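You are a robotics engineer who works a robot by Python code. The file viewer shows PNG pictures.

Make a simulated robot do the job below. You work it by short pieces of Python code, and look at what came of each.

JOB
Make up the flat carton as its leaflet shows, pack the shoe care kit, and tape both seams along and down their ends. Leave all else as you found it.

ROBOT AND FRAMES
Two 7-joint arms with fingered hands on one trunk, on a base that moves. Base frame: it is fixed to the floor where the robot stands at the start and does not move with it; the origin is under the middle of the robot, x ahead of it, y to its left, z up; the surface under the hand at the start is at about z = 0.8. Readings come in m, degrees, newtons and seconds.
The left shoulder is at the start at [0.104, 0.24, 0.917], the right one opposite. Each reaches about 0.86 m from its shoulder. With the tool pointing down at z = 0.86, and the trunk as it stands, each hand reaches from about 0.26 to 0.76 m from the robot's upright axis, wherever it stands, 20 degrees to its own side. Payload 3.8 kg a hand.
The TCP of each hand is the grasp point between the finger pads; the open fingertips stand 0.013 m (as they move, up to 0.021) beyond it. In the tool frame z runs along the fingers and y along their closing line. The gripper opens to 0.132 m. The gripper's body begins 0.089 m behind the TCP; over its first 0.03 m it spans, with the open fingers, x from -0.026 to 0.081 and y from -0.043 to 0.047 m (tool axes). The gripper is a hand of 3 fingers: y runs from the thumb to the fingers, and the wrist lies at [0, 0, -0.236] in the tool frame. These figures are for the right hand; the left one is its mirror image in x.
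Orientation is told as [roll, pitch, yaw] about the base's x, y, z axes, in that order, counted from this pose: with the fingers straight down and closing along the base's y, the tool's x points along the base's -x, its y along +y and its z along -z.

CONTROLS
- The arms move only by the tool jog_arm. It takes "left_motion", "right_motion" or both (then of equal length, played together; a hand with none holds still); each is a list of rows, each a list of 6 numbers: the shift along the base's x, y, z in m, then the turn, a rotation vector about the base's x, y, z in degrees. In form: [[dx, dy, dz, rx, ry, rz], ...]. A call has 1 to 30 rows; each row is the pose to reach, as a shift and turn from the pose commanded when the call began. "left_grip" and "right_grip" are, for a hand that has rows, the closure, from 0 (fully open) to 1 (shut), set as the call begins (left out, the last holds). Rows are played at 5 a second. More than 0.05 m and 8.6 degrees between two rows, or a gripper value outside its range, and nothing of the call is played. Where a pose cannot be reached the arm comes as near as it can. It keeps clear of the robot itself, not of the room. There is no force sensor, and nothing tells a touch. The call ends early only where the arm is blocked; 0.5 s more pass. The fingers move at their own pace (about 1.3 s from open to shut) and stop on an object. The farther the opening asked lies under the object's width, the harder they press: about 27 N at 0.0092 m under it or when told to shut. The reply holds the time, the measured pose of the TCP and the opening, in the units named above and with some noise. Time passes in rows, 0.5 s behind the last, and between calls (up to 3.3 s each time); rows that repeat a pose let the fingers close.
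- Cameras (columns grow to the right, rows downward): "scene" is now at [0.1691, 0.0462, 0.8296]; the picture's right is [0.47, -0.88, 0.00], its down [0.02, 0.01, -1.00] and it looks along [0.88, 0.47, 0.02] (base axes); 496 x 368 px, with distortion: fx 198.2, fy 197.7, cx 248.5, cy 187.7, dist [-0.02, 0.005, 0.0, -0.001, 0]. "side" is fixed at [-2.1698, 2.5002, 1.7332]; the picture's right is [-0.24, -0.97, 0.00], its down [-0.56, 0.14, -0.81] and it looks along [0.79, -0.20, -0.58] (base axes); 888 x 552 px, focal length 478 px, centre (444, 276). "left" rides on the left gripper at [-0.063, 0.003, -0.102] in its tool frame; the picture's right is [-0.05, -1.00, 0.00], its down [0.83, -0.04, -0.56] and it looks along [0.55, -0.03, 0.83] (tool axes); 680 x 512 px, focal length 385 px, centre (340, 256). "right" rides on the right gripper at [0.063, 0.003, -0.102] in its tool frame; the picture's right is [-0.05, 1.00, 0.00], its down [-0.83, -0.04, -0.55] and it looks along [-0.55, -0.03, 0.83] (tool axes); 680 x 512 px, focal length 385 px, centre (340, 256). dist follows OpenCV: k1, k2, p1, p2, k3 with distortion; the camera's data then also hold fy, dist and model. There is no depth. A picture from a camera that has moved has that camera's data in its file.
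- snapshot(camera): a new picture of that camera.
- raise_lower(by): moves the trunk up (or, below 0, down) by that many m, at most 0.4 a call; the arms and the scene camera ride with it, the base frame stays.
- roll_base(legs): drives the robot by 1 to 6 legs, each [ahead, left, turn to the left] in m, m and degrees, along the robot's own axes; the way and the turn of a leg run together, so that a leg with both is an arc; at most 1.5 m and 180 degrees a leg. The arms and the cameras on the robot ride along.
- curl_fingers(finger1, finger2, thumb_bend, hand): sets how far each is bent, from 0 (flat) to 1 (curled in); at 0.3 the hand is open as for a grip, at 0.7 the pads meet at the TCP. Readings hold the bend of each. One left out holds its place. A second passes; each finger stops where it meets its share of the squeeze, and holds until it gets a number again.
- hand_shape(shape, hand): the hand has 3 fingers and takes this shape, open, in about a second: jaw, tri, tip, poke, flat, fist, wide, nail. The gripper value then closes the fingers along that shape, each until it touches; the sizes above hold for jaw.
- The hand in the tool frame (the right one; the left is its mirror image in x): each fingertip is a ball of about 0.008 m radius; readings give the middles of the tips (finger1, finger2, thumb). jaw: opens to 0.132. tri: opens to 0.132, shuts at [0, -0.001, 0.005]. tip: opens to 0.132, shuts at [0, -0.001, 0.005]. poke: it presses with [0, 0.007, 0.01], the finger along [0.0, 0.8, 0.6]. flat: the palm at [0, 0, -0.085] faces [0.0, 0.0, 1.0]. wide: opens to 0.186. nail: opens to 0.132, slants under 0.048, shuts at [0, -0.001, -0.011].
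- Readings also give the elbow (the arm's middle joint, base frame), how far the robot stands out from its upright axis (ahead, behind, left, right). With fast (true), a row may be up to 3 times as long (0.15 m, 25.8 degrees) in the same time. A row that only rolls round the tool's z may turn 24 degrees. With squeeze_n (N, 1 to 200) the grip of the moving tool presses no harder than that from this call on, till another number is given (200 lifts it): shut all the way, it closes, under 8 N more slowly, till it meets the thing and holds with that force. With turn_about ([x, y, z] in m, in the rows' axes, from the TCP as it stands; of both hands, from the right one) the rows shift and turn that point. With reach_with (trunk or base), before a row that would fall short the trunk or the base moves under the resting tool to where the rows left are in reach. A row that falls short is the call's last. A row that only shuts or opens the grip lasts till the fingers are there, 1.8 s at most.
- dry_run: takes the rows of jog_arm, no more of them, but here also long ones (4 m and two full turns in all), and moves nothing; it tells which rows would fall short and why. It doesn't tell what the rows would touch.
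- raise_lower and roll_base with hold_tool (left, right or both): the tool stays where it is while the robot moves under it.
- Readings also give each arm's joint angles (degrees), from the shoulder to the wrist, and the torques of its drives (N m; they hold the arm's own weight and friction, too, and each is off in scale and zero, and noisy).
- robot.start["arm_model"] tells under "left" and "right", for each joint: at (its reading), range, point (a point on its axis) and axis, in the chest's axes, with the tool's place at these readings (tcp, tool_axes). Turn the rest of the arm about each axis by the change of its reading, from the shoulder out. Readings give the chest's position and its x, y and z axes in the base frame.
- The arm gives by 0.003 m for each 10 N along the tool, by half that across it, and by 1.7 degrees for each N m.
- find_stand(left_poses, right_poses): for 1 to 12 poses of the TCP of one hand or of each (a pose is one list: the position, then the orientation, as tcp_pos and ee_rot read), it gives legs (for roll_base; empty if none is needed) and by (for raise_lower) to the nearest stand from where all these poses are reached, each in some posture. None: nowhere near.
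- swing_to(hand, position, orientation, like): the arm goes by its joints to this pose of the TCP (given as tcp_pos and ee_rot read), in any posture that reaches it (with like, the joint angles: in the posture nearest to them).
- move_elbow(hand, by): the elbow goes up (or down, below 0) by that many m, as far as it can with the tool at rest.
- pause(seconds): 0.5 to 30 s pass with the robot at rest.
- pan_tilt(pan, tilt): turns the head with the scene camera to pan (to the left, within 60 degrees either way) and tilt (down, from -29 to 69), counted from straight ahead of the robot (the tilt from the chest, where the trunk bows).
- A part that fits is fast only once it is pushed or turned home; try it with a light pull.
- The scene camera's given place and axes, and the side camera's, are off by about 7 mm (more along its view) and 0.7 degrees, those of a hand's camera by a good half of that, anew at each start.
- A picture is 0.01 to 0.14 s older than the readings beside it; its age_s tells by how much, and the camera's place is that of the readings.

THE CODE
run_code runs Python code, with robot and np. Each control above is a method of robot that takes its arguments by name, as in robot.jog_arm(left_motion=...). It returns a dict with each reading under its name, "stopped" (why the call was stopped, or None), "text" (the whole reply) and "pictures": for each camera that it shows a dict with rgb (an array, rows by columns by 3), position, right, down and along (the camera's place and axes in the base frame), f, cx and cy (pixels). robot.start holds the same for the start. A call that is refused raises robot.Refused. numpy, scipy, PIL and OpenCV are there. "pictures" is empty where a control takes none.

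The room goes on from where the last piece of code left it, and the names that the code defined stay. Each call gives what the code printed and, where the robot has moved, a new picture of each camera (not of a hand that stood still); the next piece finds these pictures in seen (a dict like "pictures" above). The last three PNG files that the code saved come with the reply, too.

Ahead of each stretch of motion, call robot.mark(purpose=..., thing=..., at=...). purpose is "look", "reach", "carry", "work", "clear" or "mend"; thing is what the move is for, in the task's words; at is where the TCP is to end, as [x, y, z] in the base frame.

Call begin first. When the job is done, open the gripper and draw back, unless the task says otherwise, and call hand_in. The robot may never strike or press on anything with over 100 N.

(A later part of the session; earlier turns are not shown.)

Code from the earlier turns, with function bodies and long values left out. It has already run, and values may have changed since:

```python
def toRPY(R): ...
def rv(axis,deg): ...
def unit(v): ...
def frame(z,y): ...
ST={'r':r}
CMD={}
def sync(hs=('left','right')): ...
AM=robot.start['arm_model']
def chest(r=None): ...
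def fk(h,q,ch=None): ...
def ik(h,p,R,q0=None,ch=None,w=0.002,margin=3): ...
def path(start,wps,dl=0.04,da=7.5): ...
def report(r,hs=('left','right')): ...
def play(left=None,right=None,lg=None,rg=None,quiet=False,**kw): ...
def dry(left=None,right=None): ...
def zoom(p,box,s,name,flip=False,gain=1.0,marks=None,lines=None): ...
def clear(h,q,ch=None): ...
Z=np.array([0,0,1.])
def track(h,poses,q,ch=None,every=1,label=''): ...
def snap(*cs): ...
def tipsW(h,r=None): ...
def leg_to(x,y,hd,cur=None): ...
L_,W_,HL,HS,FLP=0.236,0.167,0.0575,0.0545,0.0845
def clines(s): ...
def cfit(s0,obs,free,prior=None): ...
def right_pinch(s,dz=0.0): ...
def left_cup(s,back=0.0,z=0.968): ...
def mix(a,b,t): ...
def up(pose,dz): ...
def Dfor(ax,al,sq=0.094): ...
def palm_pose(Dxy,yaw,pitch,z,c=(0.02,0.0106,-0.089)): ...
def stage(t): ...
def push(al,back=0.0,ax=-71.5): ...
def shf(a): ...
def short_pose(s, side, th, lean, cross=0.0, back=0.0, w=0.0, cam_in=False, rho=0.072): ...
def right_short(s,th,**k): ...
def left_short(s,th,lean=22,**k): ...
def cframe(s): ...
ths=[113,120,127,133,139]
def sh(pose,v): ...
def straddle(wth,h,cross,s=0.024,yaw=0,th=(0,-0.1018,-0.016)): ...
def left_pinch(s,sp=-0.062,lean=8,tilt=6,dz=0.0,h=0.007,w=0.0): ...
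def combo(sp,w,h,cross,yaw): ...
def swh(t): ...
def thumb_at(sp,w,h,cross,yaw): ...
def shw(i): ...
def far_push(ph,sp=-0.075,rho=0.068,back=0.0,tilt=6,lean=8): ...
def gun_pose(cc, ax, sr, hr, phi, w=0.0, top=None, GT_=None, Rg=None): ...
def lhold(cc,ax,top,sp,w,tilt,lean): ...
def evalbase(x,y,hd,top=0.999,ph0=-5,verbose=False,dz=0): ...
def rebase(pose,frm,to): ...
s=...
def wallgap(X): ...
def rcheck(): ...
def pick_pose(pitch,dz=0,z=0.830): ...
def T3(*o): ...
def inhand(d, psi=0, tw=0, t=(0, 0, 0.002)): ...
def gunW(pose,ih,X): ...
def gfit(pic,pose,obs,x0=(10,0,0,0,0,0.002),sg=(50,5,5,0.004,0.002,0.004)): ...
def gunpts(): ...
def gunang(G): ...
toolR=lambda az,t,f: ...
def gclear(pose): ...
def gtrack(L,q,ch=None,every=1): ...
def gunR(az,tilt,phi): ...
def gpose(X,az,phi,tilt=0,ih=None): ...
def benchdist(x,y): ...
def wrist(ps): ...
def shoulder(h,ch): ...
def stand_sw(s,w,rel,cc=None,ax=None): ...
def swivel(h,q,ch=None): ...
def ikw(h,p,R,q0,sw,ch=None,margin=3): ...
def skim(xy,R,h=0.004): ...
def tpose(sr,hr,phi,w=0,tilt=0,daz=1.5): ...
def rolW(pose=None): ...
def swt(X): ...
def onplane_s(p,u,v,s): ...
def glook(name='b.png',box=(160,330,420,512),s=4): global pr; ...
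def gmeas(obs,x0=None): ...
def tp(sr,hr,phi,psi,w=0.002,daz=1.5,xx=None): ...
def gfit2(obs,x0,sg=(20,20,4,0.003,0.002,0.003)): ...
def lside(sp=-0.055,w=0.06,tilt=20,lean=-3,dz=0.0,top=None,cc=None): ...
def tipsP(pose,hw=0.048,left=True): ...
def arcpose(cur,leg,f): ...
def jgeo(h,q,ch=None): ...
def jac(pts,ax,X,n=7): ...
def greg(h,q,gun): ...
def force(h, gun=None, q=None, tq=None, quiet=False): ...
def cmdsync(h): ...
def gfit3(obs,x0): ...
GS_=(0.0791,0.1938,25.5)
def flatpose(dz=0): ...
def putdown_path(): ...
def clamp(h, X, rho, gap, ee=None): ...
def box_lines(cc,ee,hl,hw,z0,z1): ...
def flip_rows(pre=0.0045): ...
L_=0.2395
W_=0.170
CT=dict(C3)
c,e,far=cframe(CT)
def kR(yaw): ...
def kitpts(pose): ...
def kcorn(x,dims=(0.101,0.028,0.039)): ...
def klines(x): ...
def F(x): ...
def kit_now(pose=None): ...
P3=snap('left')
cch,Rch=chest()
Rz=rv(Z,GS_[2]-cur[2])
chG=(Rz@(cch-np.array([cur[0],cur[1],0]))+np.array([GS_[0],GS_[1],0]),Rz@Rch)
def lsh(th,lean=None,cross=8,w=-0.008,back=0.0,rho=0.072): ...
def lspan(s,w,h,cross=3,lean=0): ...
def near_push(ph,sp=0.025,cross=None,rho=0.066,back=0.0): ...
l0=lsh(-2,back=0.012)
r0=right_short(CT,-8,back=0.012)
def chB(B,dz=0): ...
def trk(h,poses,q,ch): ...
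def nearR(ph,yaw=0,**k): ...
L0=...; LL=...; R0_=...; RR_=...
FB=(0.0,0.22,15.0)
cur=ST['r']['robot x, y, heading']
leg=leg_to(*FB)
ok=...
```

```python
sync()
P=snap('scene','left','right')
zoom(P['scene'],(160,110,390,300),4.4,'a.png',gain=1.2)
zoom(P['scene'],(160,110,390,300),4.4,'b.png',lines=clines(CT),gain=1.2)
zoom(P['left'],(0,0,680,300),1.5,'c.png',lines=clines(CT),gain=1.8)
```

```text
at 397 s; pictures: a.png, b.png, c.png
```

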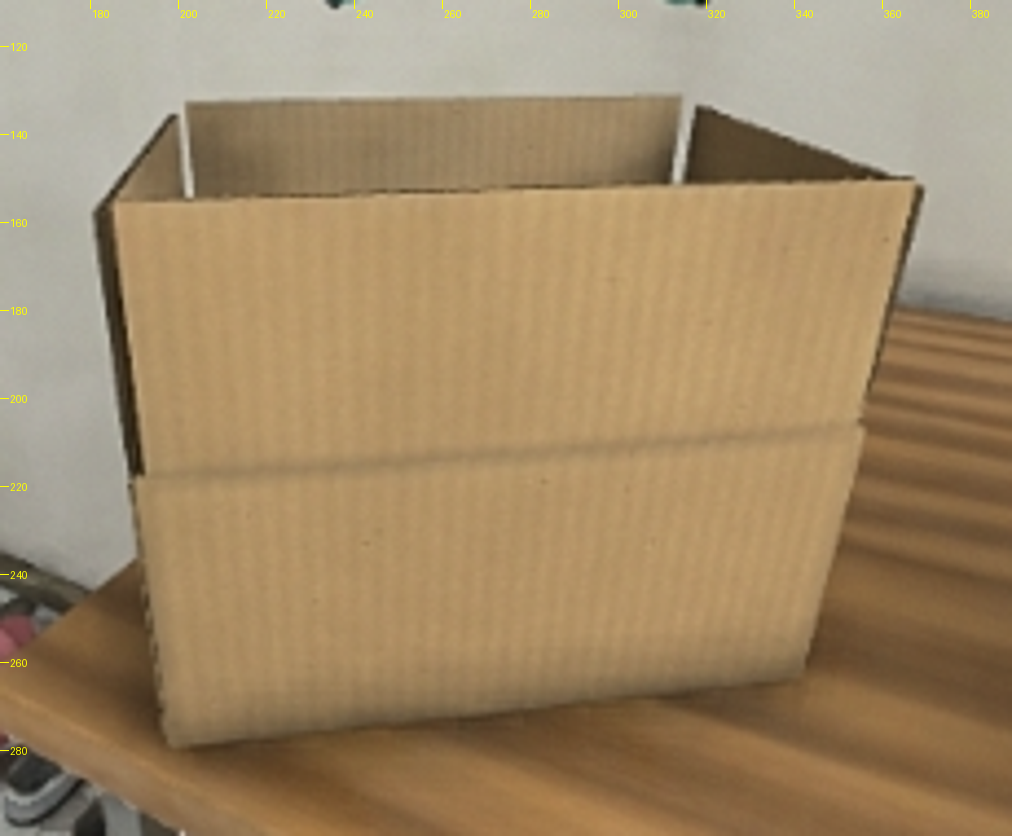

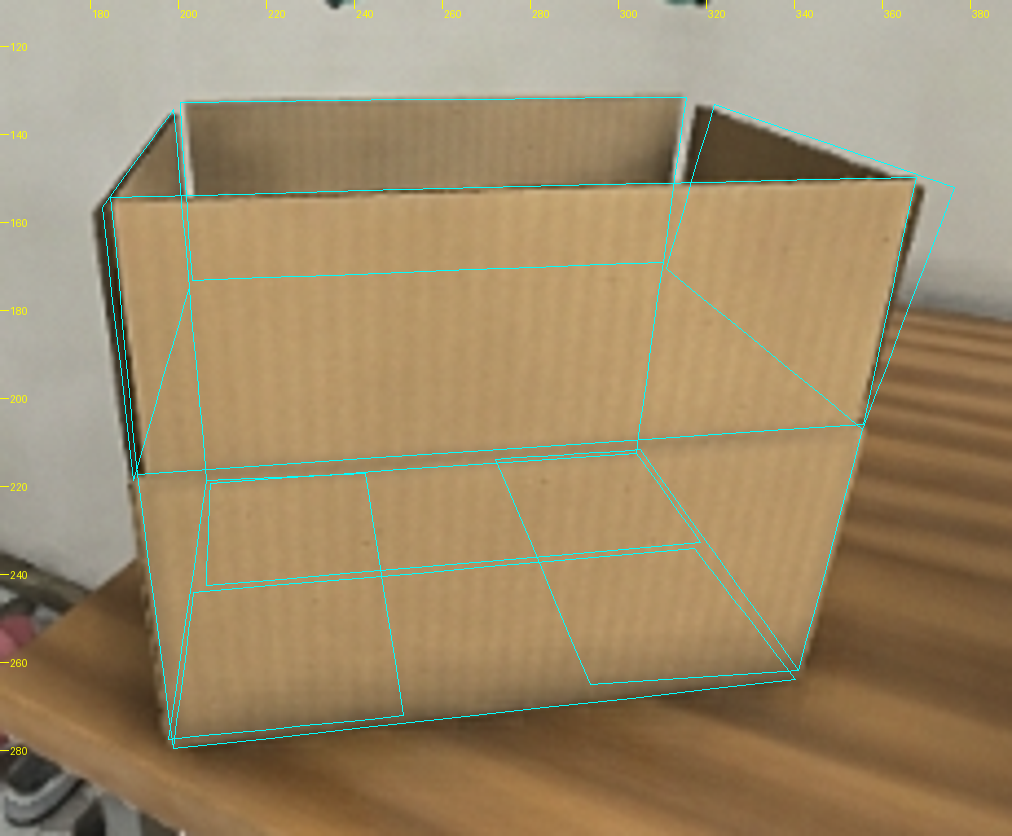

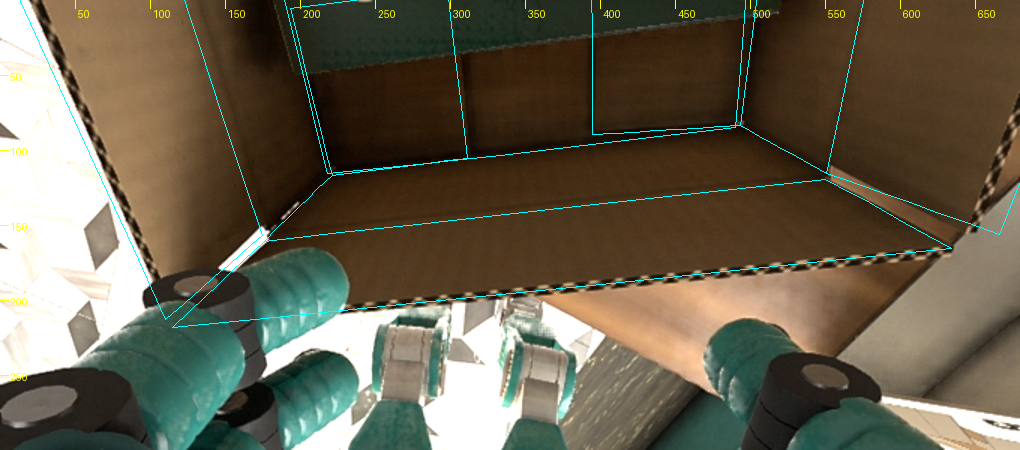

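```python
zoom(P3['left'],(150,230,270,370),5,'a.png',gain=1.6); zoom(P3['left'],(410,230,530,380),5,'b.png',gain=1.6); zoom(P['left'],(540,70,680,200),6,'c.png',gain=1.8)
```

```text
at 397 s; pictures: a.png, b.png, c.png
```

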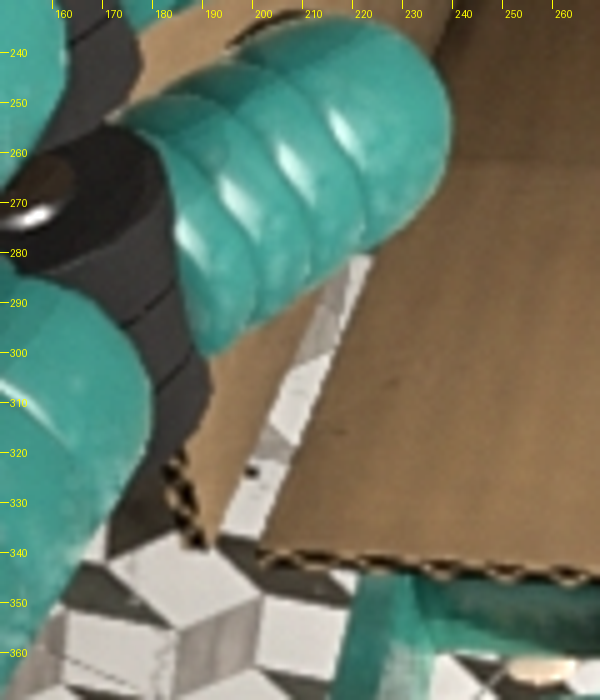

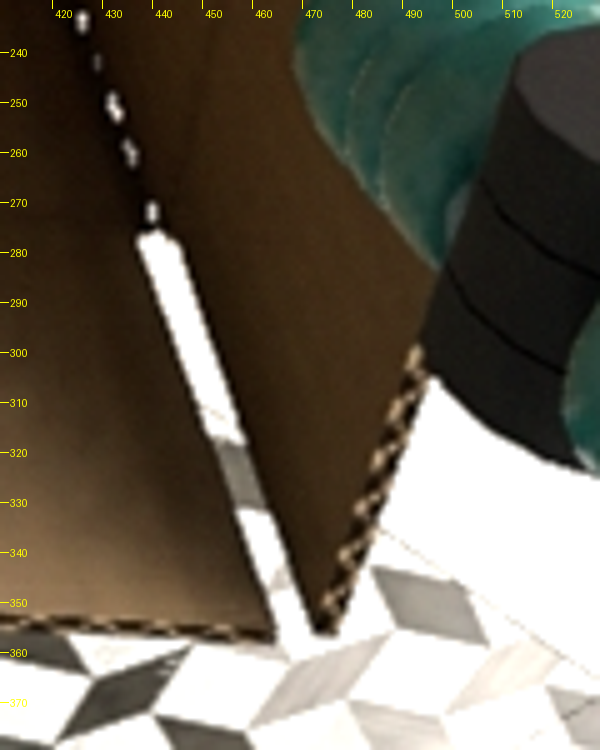

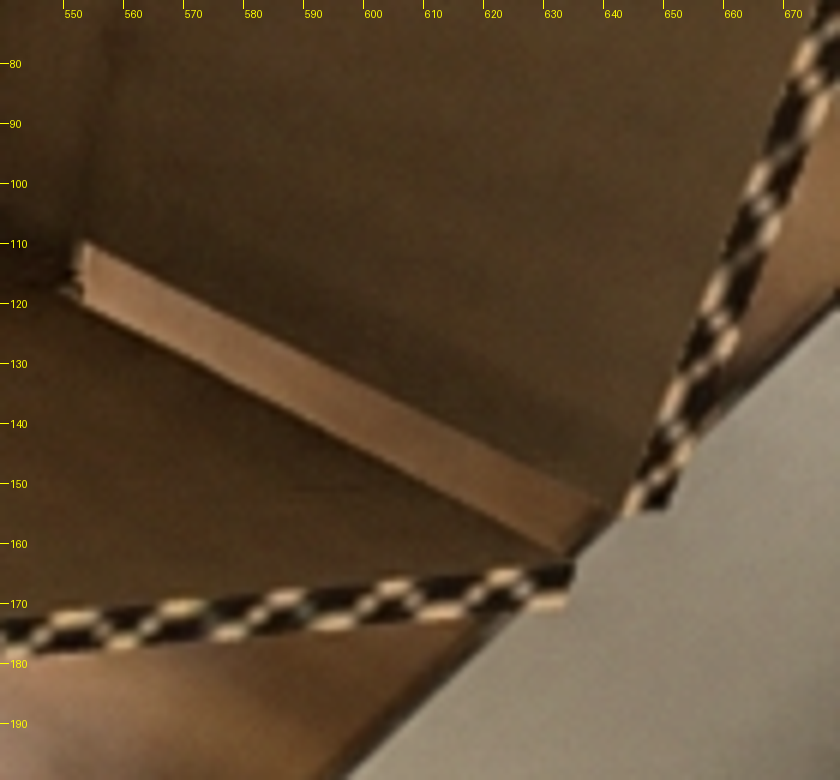

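```python
CT.update(rt=1,ft=-2,lt=-1,nt=-1)
l0=lsh(0,back=0.010); r0=right_short(CT,-1,back=0.010)
Ls=path(CMD['left'],[sh(l0,Z*0.068+e*0.02),sh(l0,Z*0.035-e*0.004),l0],0.035,7)
Rs=path(CMD['right'],[sh(r0,Z*0.075+e*0.018-far*0.02),sh(r0,Z*0.035+e*0.003),r0],0.035,7)
print(len(Ls),len(Rs)); t=dry(left=Ls,right=Rs); print(t)
print(trk('right',Rs,ST['r']['right_joint angles'],None)[0],[swh(p) for p,R in Ls])
if t.startswith('every'):
    robot.mark(purpose='reach',thing='short flaps of the carton',at=[float(v) for v in l0[0]])
    r=play(left=Ls,right=Rs,lg=1,rg=1,squeeze_n=200); rcheck()
    for h in ('left','right'): print(h,[swh(t) for t in tipsW(h)]); force(h)
    P=snap('scene','left','right')
    zoom(P['scene'],(100,0,460,300),2.8,'a.png',lines=clines(CT),gain=1.2)
    zoom(P['right'],(0,0,680,512),1.3,'c.png',lines=clines(CT),gain=1.2)
```

```text
9 10
every row is in reach
left fingertips at the last pose, as now bent (base frame): [[0.42, 0.546, 0.951], [0.4, 0.532, 0.949], [0.45, 0.472, 0.996]]
right fingertips at the last pose, as now bent (base frame): [[0.602, 0.27, 0.972], [0.615, 0.249, 0.973], [0.589, 0.248, 0.968]]
{'err': 0, 'leaf': 0.075, 'shelf': 0.159, 'jm': 12} [array([-0.0345, -0.0594,  0.1419]), array([-0.0589, -0.0467,  0.1388]), array([-0.0833, -0.034 ,  0.1356]), array([-0.1077, -0.0214,  0.1325]), array([-0.1321, -0.0087,  0.1293]), array([-0.1441, -0.0087,  0.1128]), array([-0.1561, -0.0087,  0.0963]), array([-0.1541, -0.0087,  0.0788]), array([-0.1521, -0.0087,  0.0613])]
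left tcp [0.4286 0.5051 0.9766] rpy [-29.9, -7.0, 35.1] err mm [ 0.5 -1.   0.3] deg 0.4 w 0.015 
   q [84.2, 76.4, -75.1, 112.6, -83.5, 50.6, -18.7] elb [0.0909, 0.7482, 1.2231] tq [16.55, 3.6, 9.29, -0.01, -0.09, -0.57, 0.09]
right tcp [0.5991 0.2519 0.9758] rpy [13.9, -0.1, -58.8] err mm [ 0.  -1.9 -0.5] deg 0.1 w 0.0 
   q [83.8, 43.4, -57.4, 81.6, 74.0, -88.3, 37.2] elb [0.4193, -0.0417, 1.1619] tq [15.23, 5.8, 7.11, 1.13, -0.1, 0.31, 0.0]
t 399.3 stopped None {} chest [-0.0066, 0.2118, 1.1791] base [0.0073, 0.2158, 15.7]
clear {'leaf': 0.078, 'shelf': 0.187, 'table': 0.227} elbow wall gap 0.374
left [array([-0.1611,  0.0039,  0.0516]), array([-0.16  , -0.0202,  0.0491]), array([-0.1341, -0.0083,  0.0666])]
left force s,w,z [ 1.7  0.9 -2.9]
right [array([0.1423, 0.007 , 0.0577]), array([0.1662, 0.008 , 0.0582]), array([0.1538, 0.0053, 0.0591])]
right force s,w,z [ 0.2 -0.5  3.5]
at 399 s; pictures: scene, right, left, side, a.png, c.png
```

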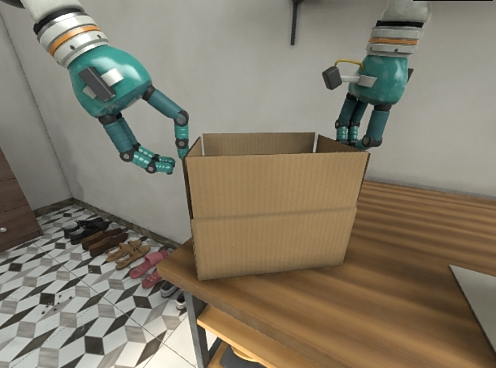

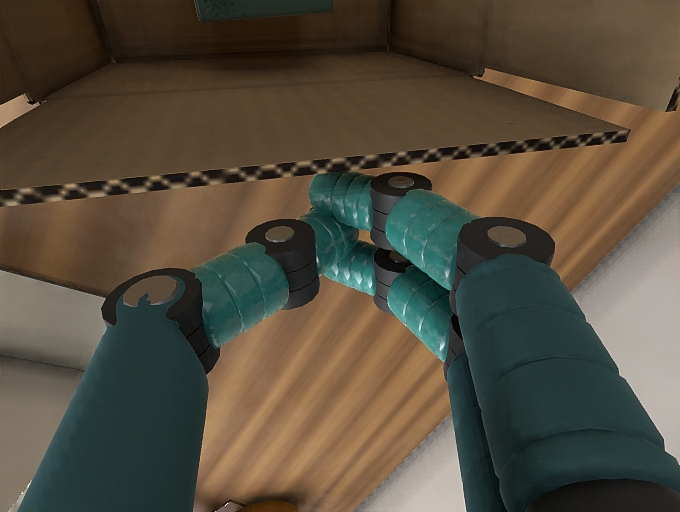

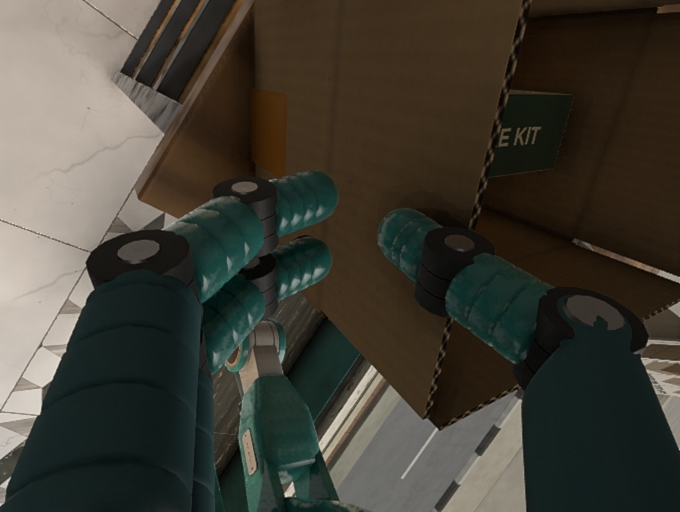

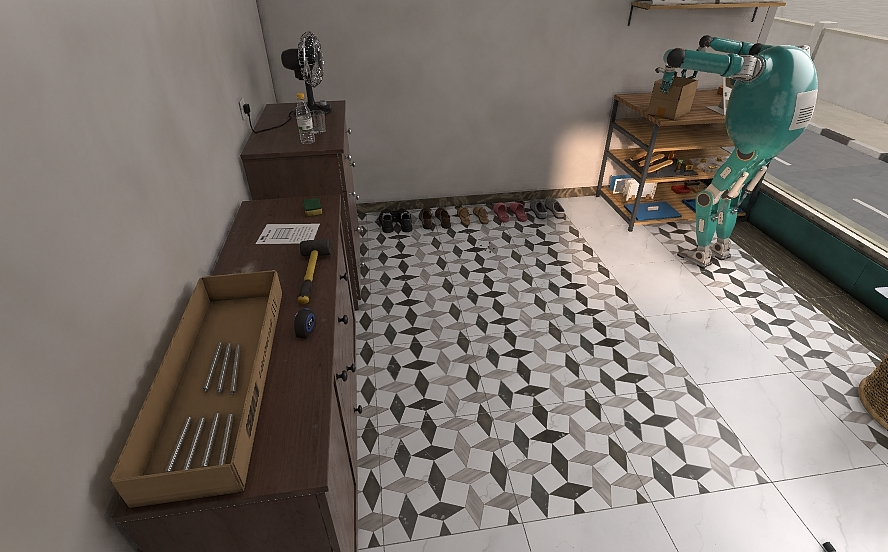

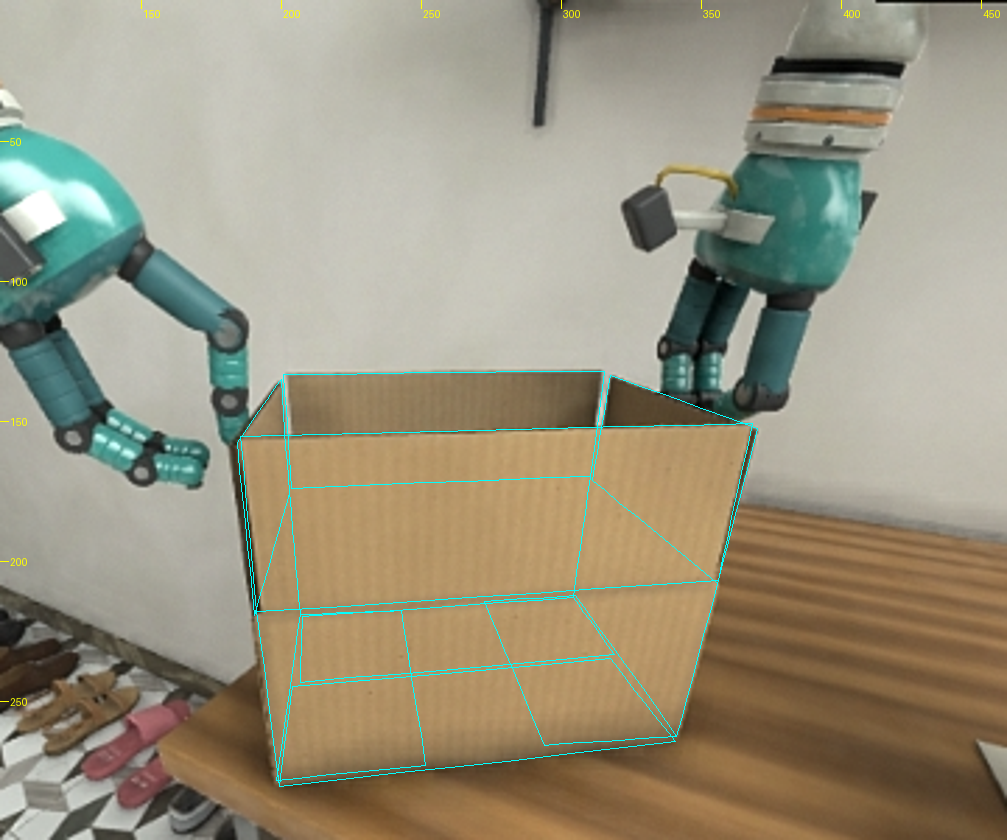

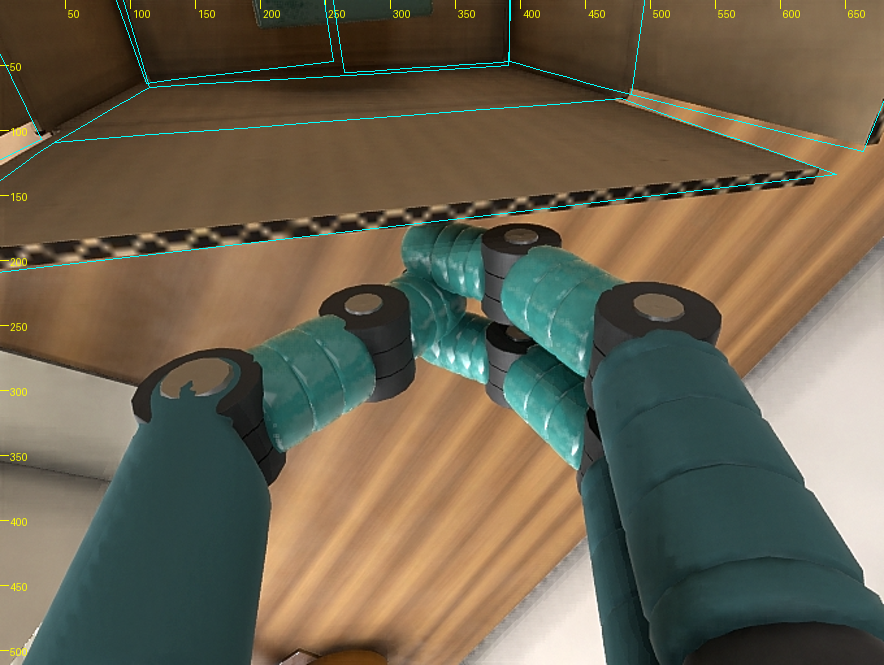

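```python
rr=robot.snapshot(camera='scene'); print(rr['left_gripper_width'],rr['left_fingertips'])
TL=np.array(rr['left_fingertips'][2])
def lth(th,rho=0.066,back=0.0,w=-0.008,cross=8,lean=None,tip=None):
    lean=np.interp(th,[0,100],[30,16]) if lean is None else lean
    p,zt,xin=short_pose(CT,'l',th,lean,cross=cross,w=w); R=frame(zt,-xin); t=np.radians(th)
    H=c-e*L_/2+Z*HS+far*w; fd=e*np.sin(t)+Z*np.cos(t); n=-e*np.cos(t)+Z*np.sin(t)
    return H+fd*rho+n*(0.0098+back)-R@(TL if tip is None else tip),R
ths=[0,8,18,29,40]
Ls=[lth(t) for t in ths]; Rs=[right_short(CT,t,rho=0.076) for t in ths]
t=dry(left=Ls,right=Rs); print(t[:60])
robot.mark(purpose='work',thing='fold the short flaps in',at=[float(v) for v in lth(100)[0]])
r=play(left=Ls,right=Rs)
for h in ('left','right'): print(h,[swh(t) for t in tipsW(h)]); force(h)
P=snap('scene','left','right'); s=dict(CT); s.update(lt=-40,rt=-40)
zoom(P['left'],(0,0,680,512),1.3,'b.png',lines=clines(s),gain=1.5)
zoom(P['right'],(0,0,680,512),1.3,'c.png',lines=clines(s),gain=1.2)
```

```text
Traceback (most recent call last):
  File "code235", line 1, in <module>
    rr=robot.snapshot(camera='scene'); print(rr['left_gripper_width'],rr['left_fingertips'])
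                                             ~~^^^^^^^^^^^^^^^^^^^^^^
KeyError: 'left_gripper_width'
at 400 s; pictures: none, as the robot has not moved
```

```python
P=snap('left'); zoom(P['left'],(200,120,520,360),3,'b.png',gain=1.5,marks=tipsW('left')); print(robot.dry_run(left_motion=[[0,0,0,0,0,0]])['text']); print(np.round(tipsW('left'),3))
```

```text
every row is in reach
left fingertips at the last pose, as now bent (base frame): [[0.436, 0.518, 0.97], [0.416, 0.505, 0.966], [0.435, 0.497, 0.979]]
[[0.434 0.52  0.967]
 [0.414 0.507 0.964]
 [0.438 0.491 0.982]]
at 400 s; pictures: scene, left, side, b.png
```

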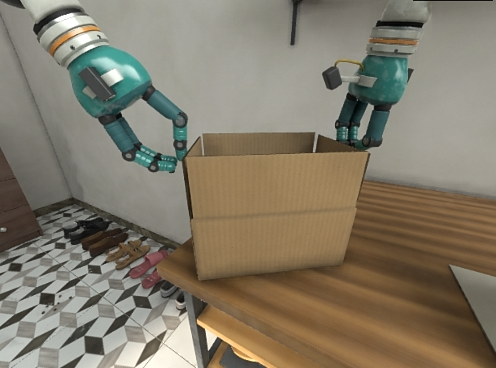

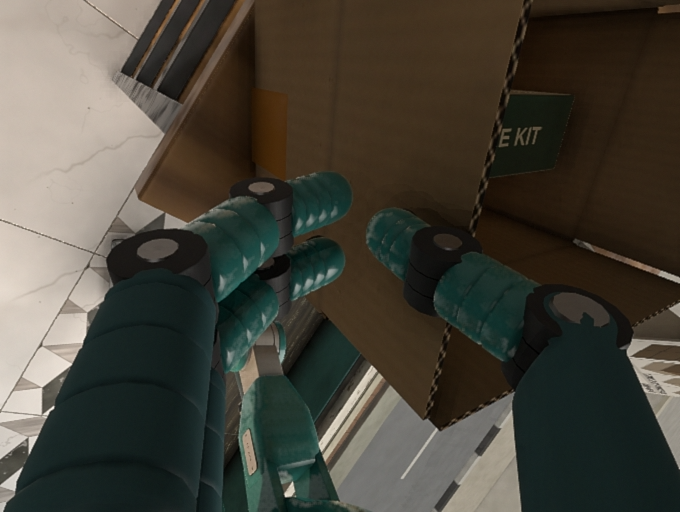

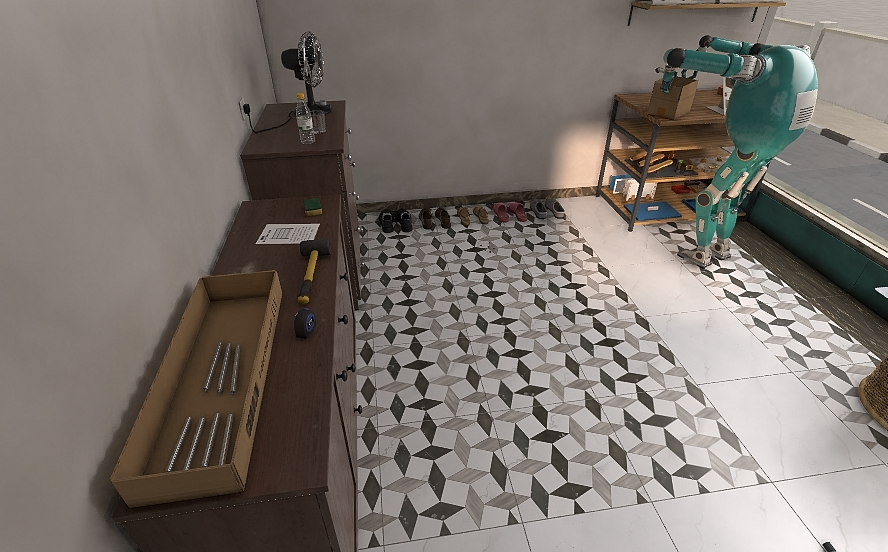

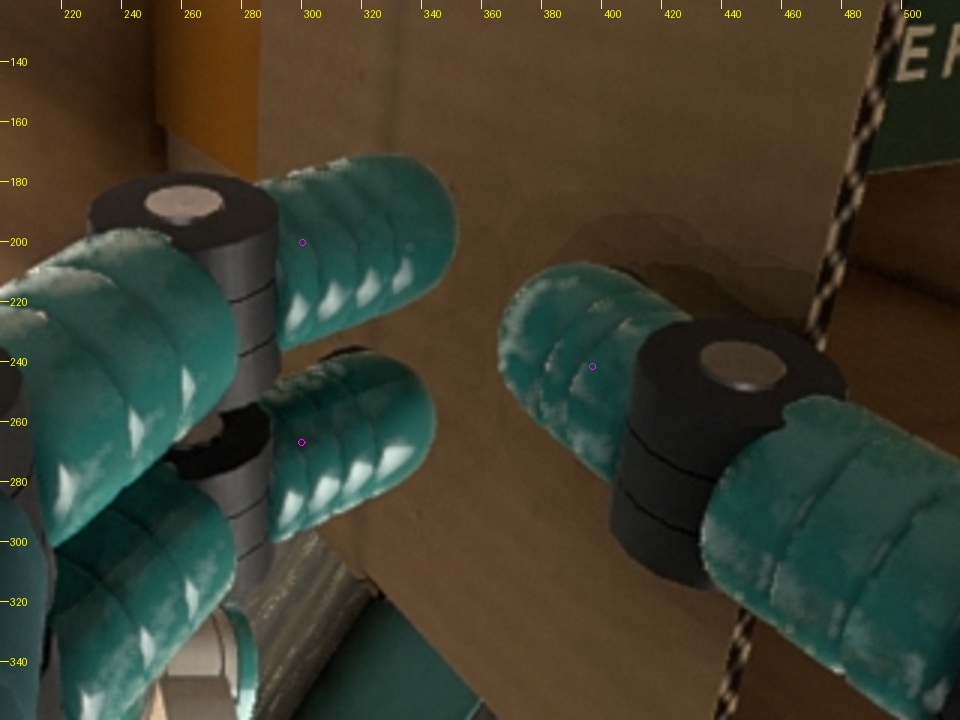

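```python
TL=np.array([0,-0.0095,0.004])
def lth(th,rho=0.066,back=0.0,w=-0.008,cross=8,lean=None,tip=None):
    lean=np.interp(th,[0,100],[30,16]) if lean is None else lean
    p,zt,xin=short_pose(CT,'l',th,lean,cross=cross,w=w); R=frame(zt,-xin); t=np.radians(th)
    H=c-e*L_/2+Z*HS+far*w; fd=e*np.sin(t)+Z*np.cos(t); n=-e*np.cos(t)+Z*np.sin(t)
    return H+fd*rho+n*(0.0098+back)-R@(TL if tip is None else tip),R
ths=[0,8,18,29,40]
Ls=[lth(t,back=0.002) for t in ths]; Rs=[right_short(CT,t,rho=0.076) for t in ths]
t=dry(left=Ls,right=Rs); print(t[:60])
robot.mark(purpose='work',thing='fold the short flaps in',at=[float(v) for v in lth(100)[0]])
r=play(left=Ls,right=Rs)
for h in ('left','right'): print(h,[swh(t) for t in tipsW(h)]); force(h)
P=snap('scene','left','right'); s=dict(CT); s.update(lt=-40,rt=-40)
zoom(P['left'],(0,0,680,512),1.3,'b.png',lines=clines(s),gain=1.5)
zoom(P['right'],(0,0,680,512),1.3,'c.png',lines=clines(s),gain=1.2)
zoom(P['scene'],(100,0,460,300),2.8,'a.png',lines=clines(s),gain=1.2)
```

```text
every row is in reach
left fingertips at the last pose, as n
left tcp [0.4559 0.4589 0.9706] rpy [-24.4, -7.2, 34.3] err mm [-1.   0.1  0.8] deg 0.3 w 0.0 
   q [89.4, 64.9, -77.1, 107.6, -89.2, 57.3, -9.9] elb [0.1537, 0.7171, 1.2195] tq [19.33, 1.57, 9.44, -0.24, -0.09, -1.15, 0.04]
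right tcp [0.5693 0.3038 0.9769] rpy [13.9, -0.2, -59.0] err mm [ 1.  -0.8 -1. ] deg 0.3 w 0.0 
   q [86.0, 37.0, -58.4, 81.8, 72.1, -90.1, 43.8] elb [0.4212, -0.0021, 1.157] tq [16.27, 2.01, 7.03, 2.15, 0.64, 0.9, 0.01]
t 401.1 stopped None {} chest [-0.007, 0.2115, 1.1791] base [0.0073, 0.2158, 15.7]
left [array([-0.0963,  0.0027,  0.0538]), array([-0.096 , -0.0216,  0.0499]), array([-0.0938, -0.0092,  0.0554])]
left force s,w,z [-1.9  0.3 -2.5]
right [array([0.0824, 0.0085, 0.0588]), array([0.1064, 0.0094, 0.0593]), array([0.0939, 0.0067, 0.0602])]
right force s,w,z [ 4.5 -0.2  4. ]
at 401 s; pictures: scene, right, left, side, b.png, c.png, a.png
```

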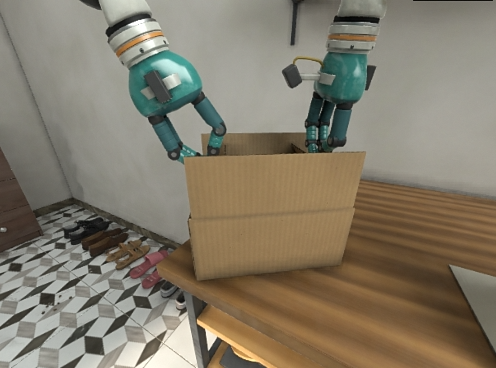

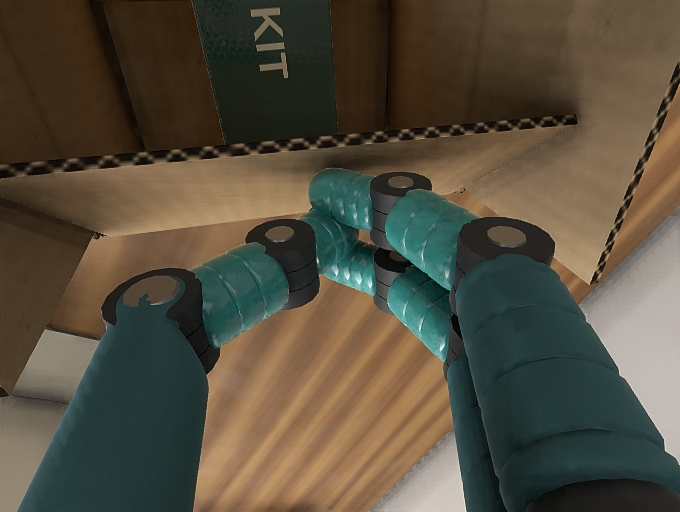

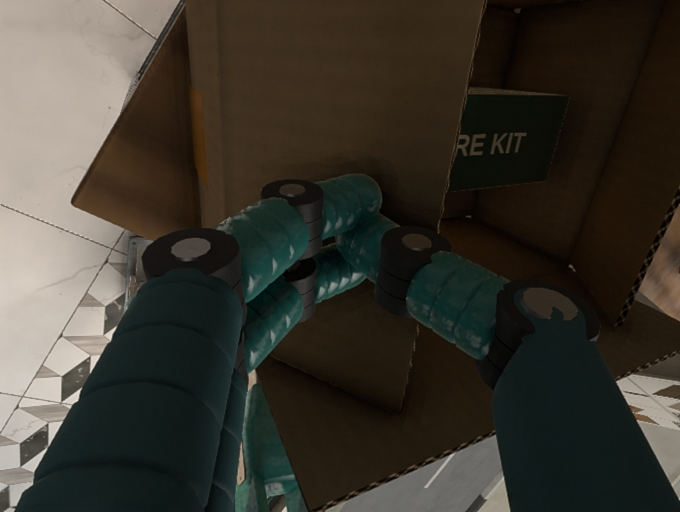

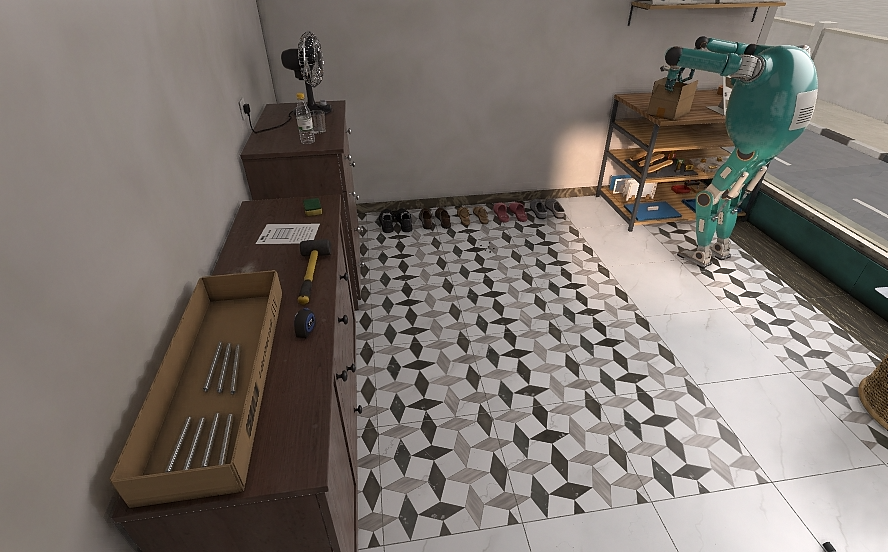

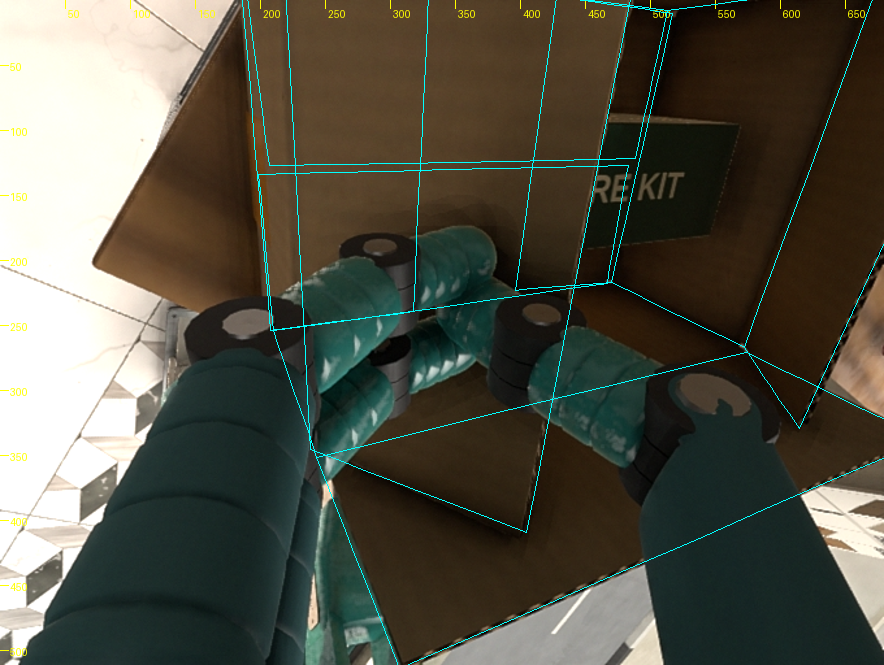

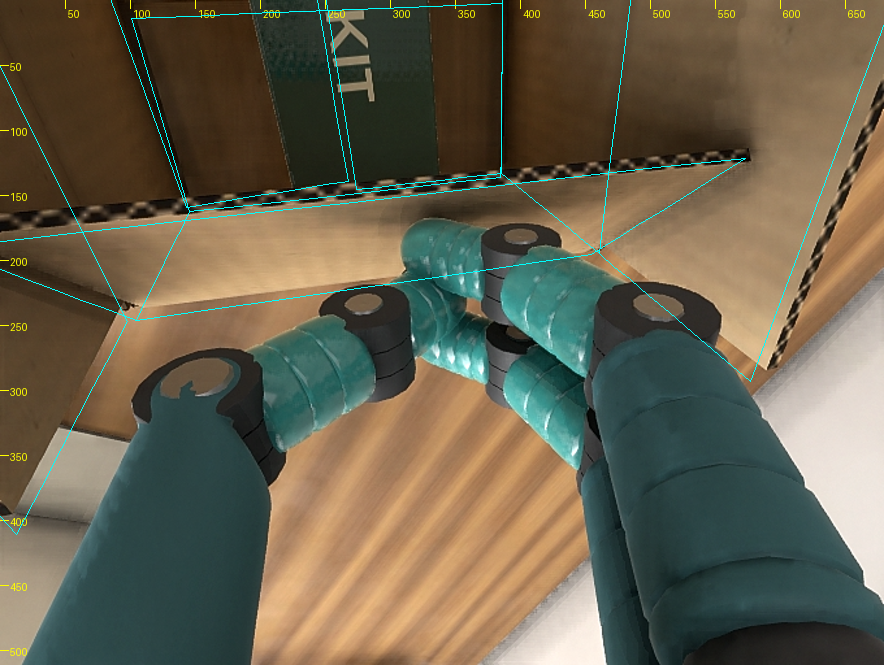

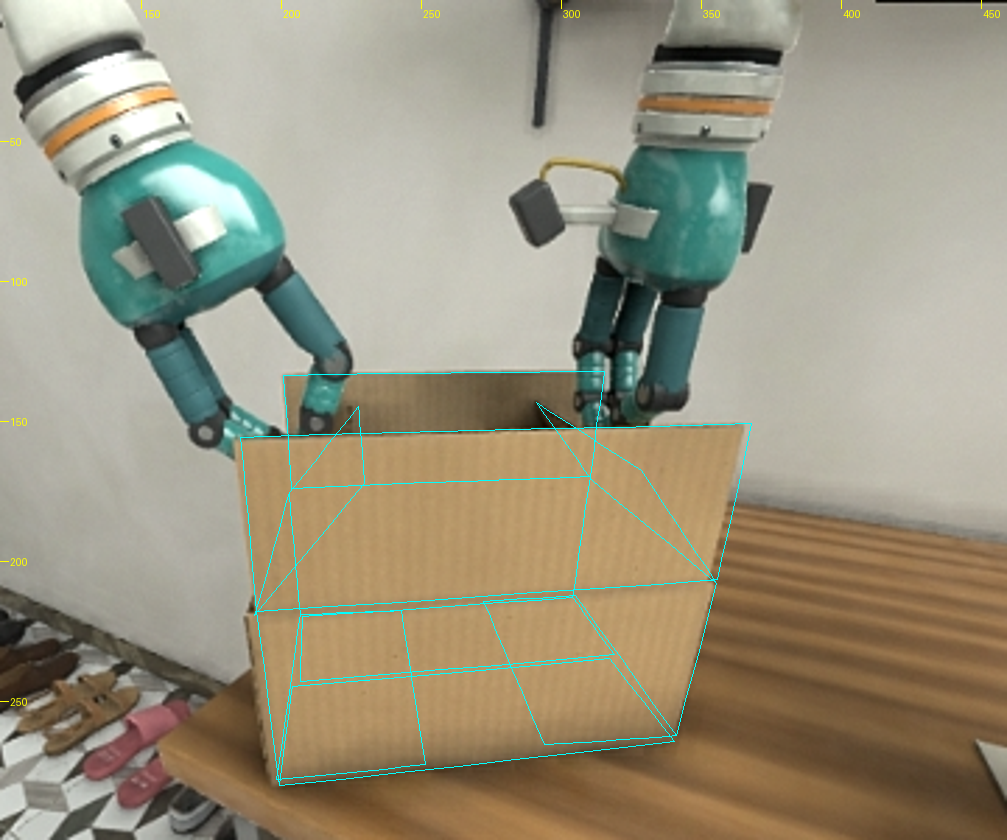

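```python
print(ST['r']['left_fingertips'])
TL=np.array([0.0,0.0,0.006])
CT['x']-=0.0015*e[0]; CT['y']-=0.0015*e[1]; c,e,far=cframe(CT)
ths=[52,65,78,90,101]
Ls=[lth(t,rho=0.066) for t in ths]; Rs=[right_short(CT,t,rho=0.074) for t in ths]
t=dry(left=Ls,right=Rs); print(t[:60]); print(trk('right',Rs,ST['r']['right_joint angles'],None)[0])
if t.startswith('every'):
    r=play(left=Ls,right=Rs); rcheck()
    for h in ('left','right'): print(h,[swh(t) for t in tipsW(h)]); force(h)
    P=snap('scene','left','right'); s=dict(CT); s.update(lt=-100,rt=-100)
    zoom(P['left'],(0,0,680,512),1.3,'b.png',lines=clines(s),gain=1.5)
    zoom(P['right'],(0,0,680,512),1.3,'c.png',lines=clines(s),gain=1.2)
```

```text
[[-0.0117, -0.0001, 0.0037], [0.0129, 0.0011, 0.004], [0.0, -0.0031, 0.0016]]
every row is in reach
left fingertips at the last pose, as n
{'err': 0, 'leaf': 0.07, 'shelf': 0.228, 'jm': 26}
left tcp [0.4778 0.4248 0.9172] rpy [-16.3, -7.8, 33.5] err mm [0.2 0.7 2.5] deg 0.2 w 0.0 
   q [92.1, 51.8, -83.4, 99.6, -95.6, 61.2, -3.9] elb [0.2098, 0.6727, 1.202] tq [18.77, 2.39, 8.48, 0.83, -0.14, -0.46, 0.1]
right tcp [0.547  0.3373 0.9171] rpy [14.0, 0.0, -58.7] err mm [-1.7  0.4  0.5] deg 0.1 w 0.0 
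   q [82.6, 31.1, -61.5, 80.9, 66.7, -85.9, 47.8] elb [0.4143, 0.0226, 1.1238] tq [13.51, 3.61, 4.87, 1.54, 0.31, 0.12, 0.07]
t 402.7 stopped None {} chest [-0.0064, 0.2137, 1.1777] base [0.0073, 0.2158, 15.7]
clear {'leaf': 0.069, 'shelf': 0.27, 'table': 0.167} elbow wall gap 0.438
left [array([-0.0546,  0.0038,  0.0003]), array([-0.054 , -0.02  , -0.0025]), array([-0.0532, -0.0091,  0.0018])]
left force s,w,z [-0.1  1.2 -1.9]
right [array([ 0.0437,  0.0067, -0.001 ]), array([ 0.0676,  0.0078, -0.0005]), array([0.0552, 0.005 , 0.0004])]
right force s,w,z [1.1 0.3 8.2]
at 403 s; pictures: scene, right, left, side, b.png, c.png
```

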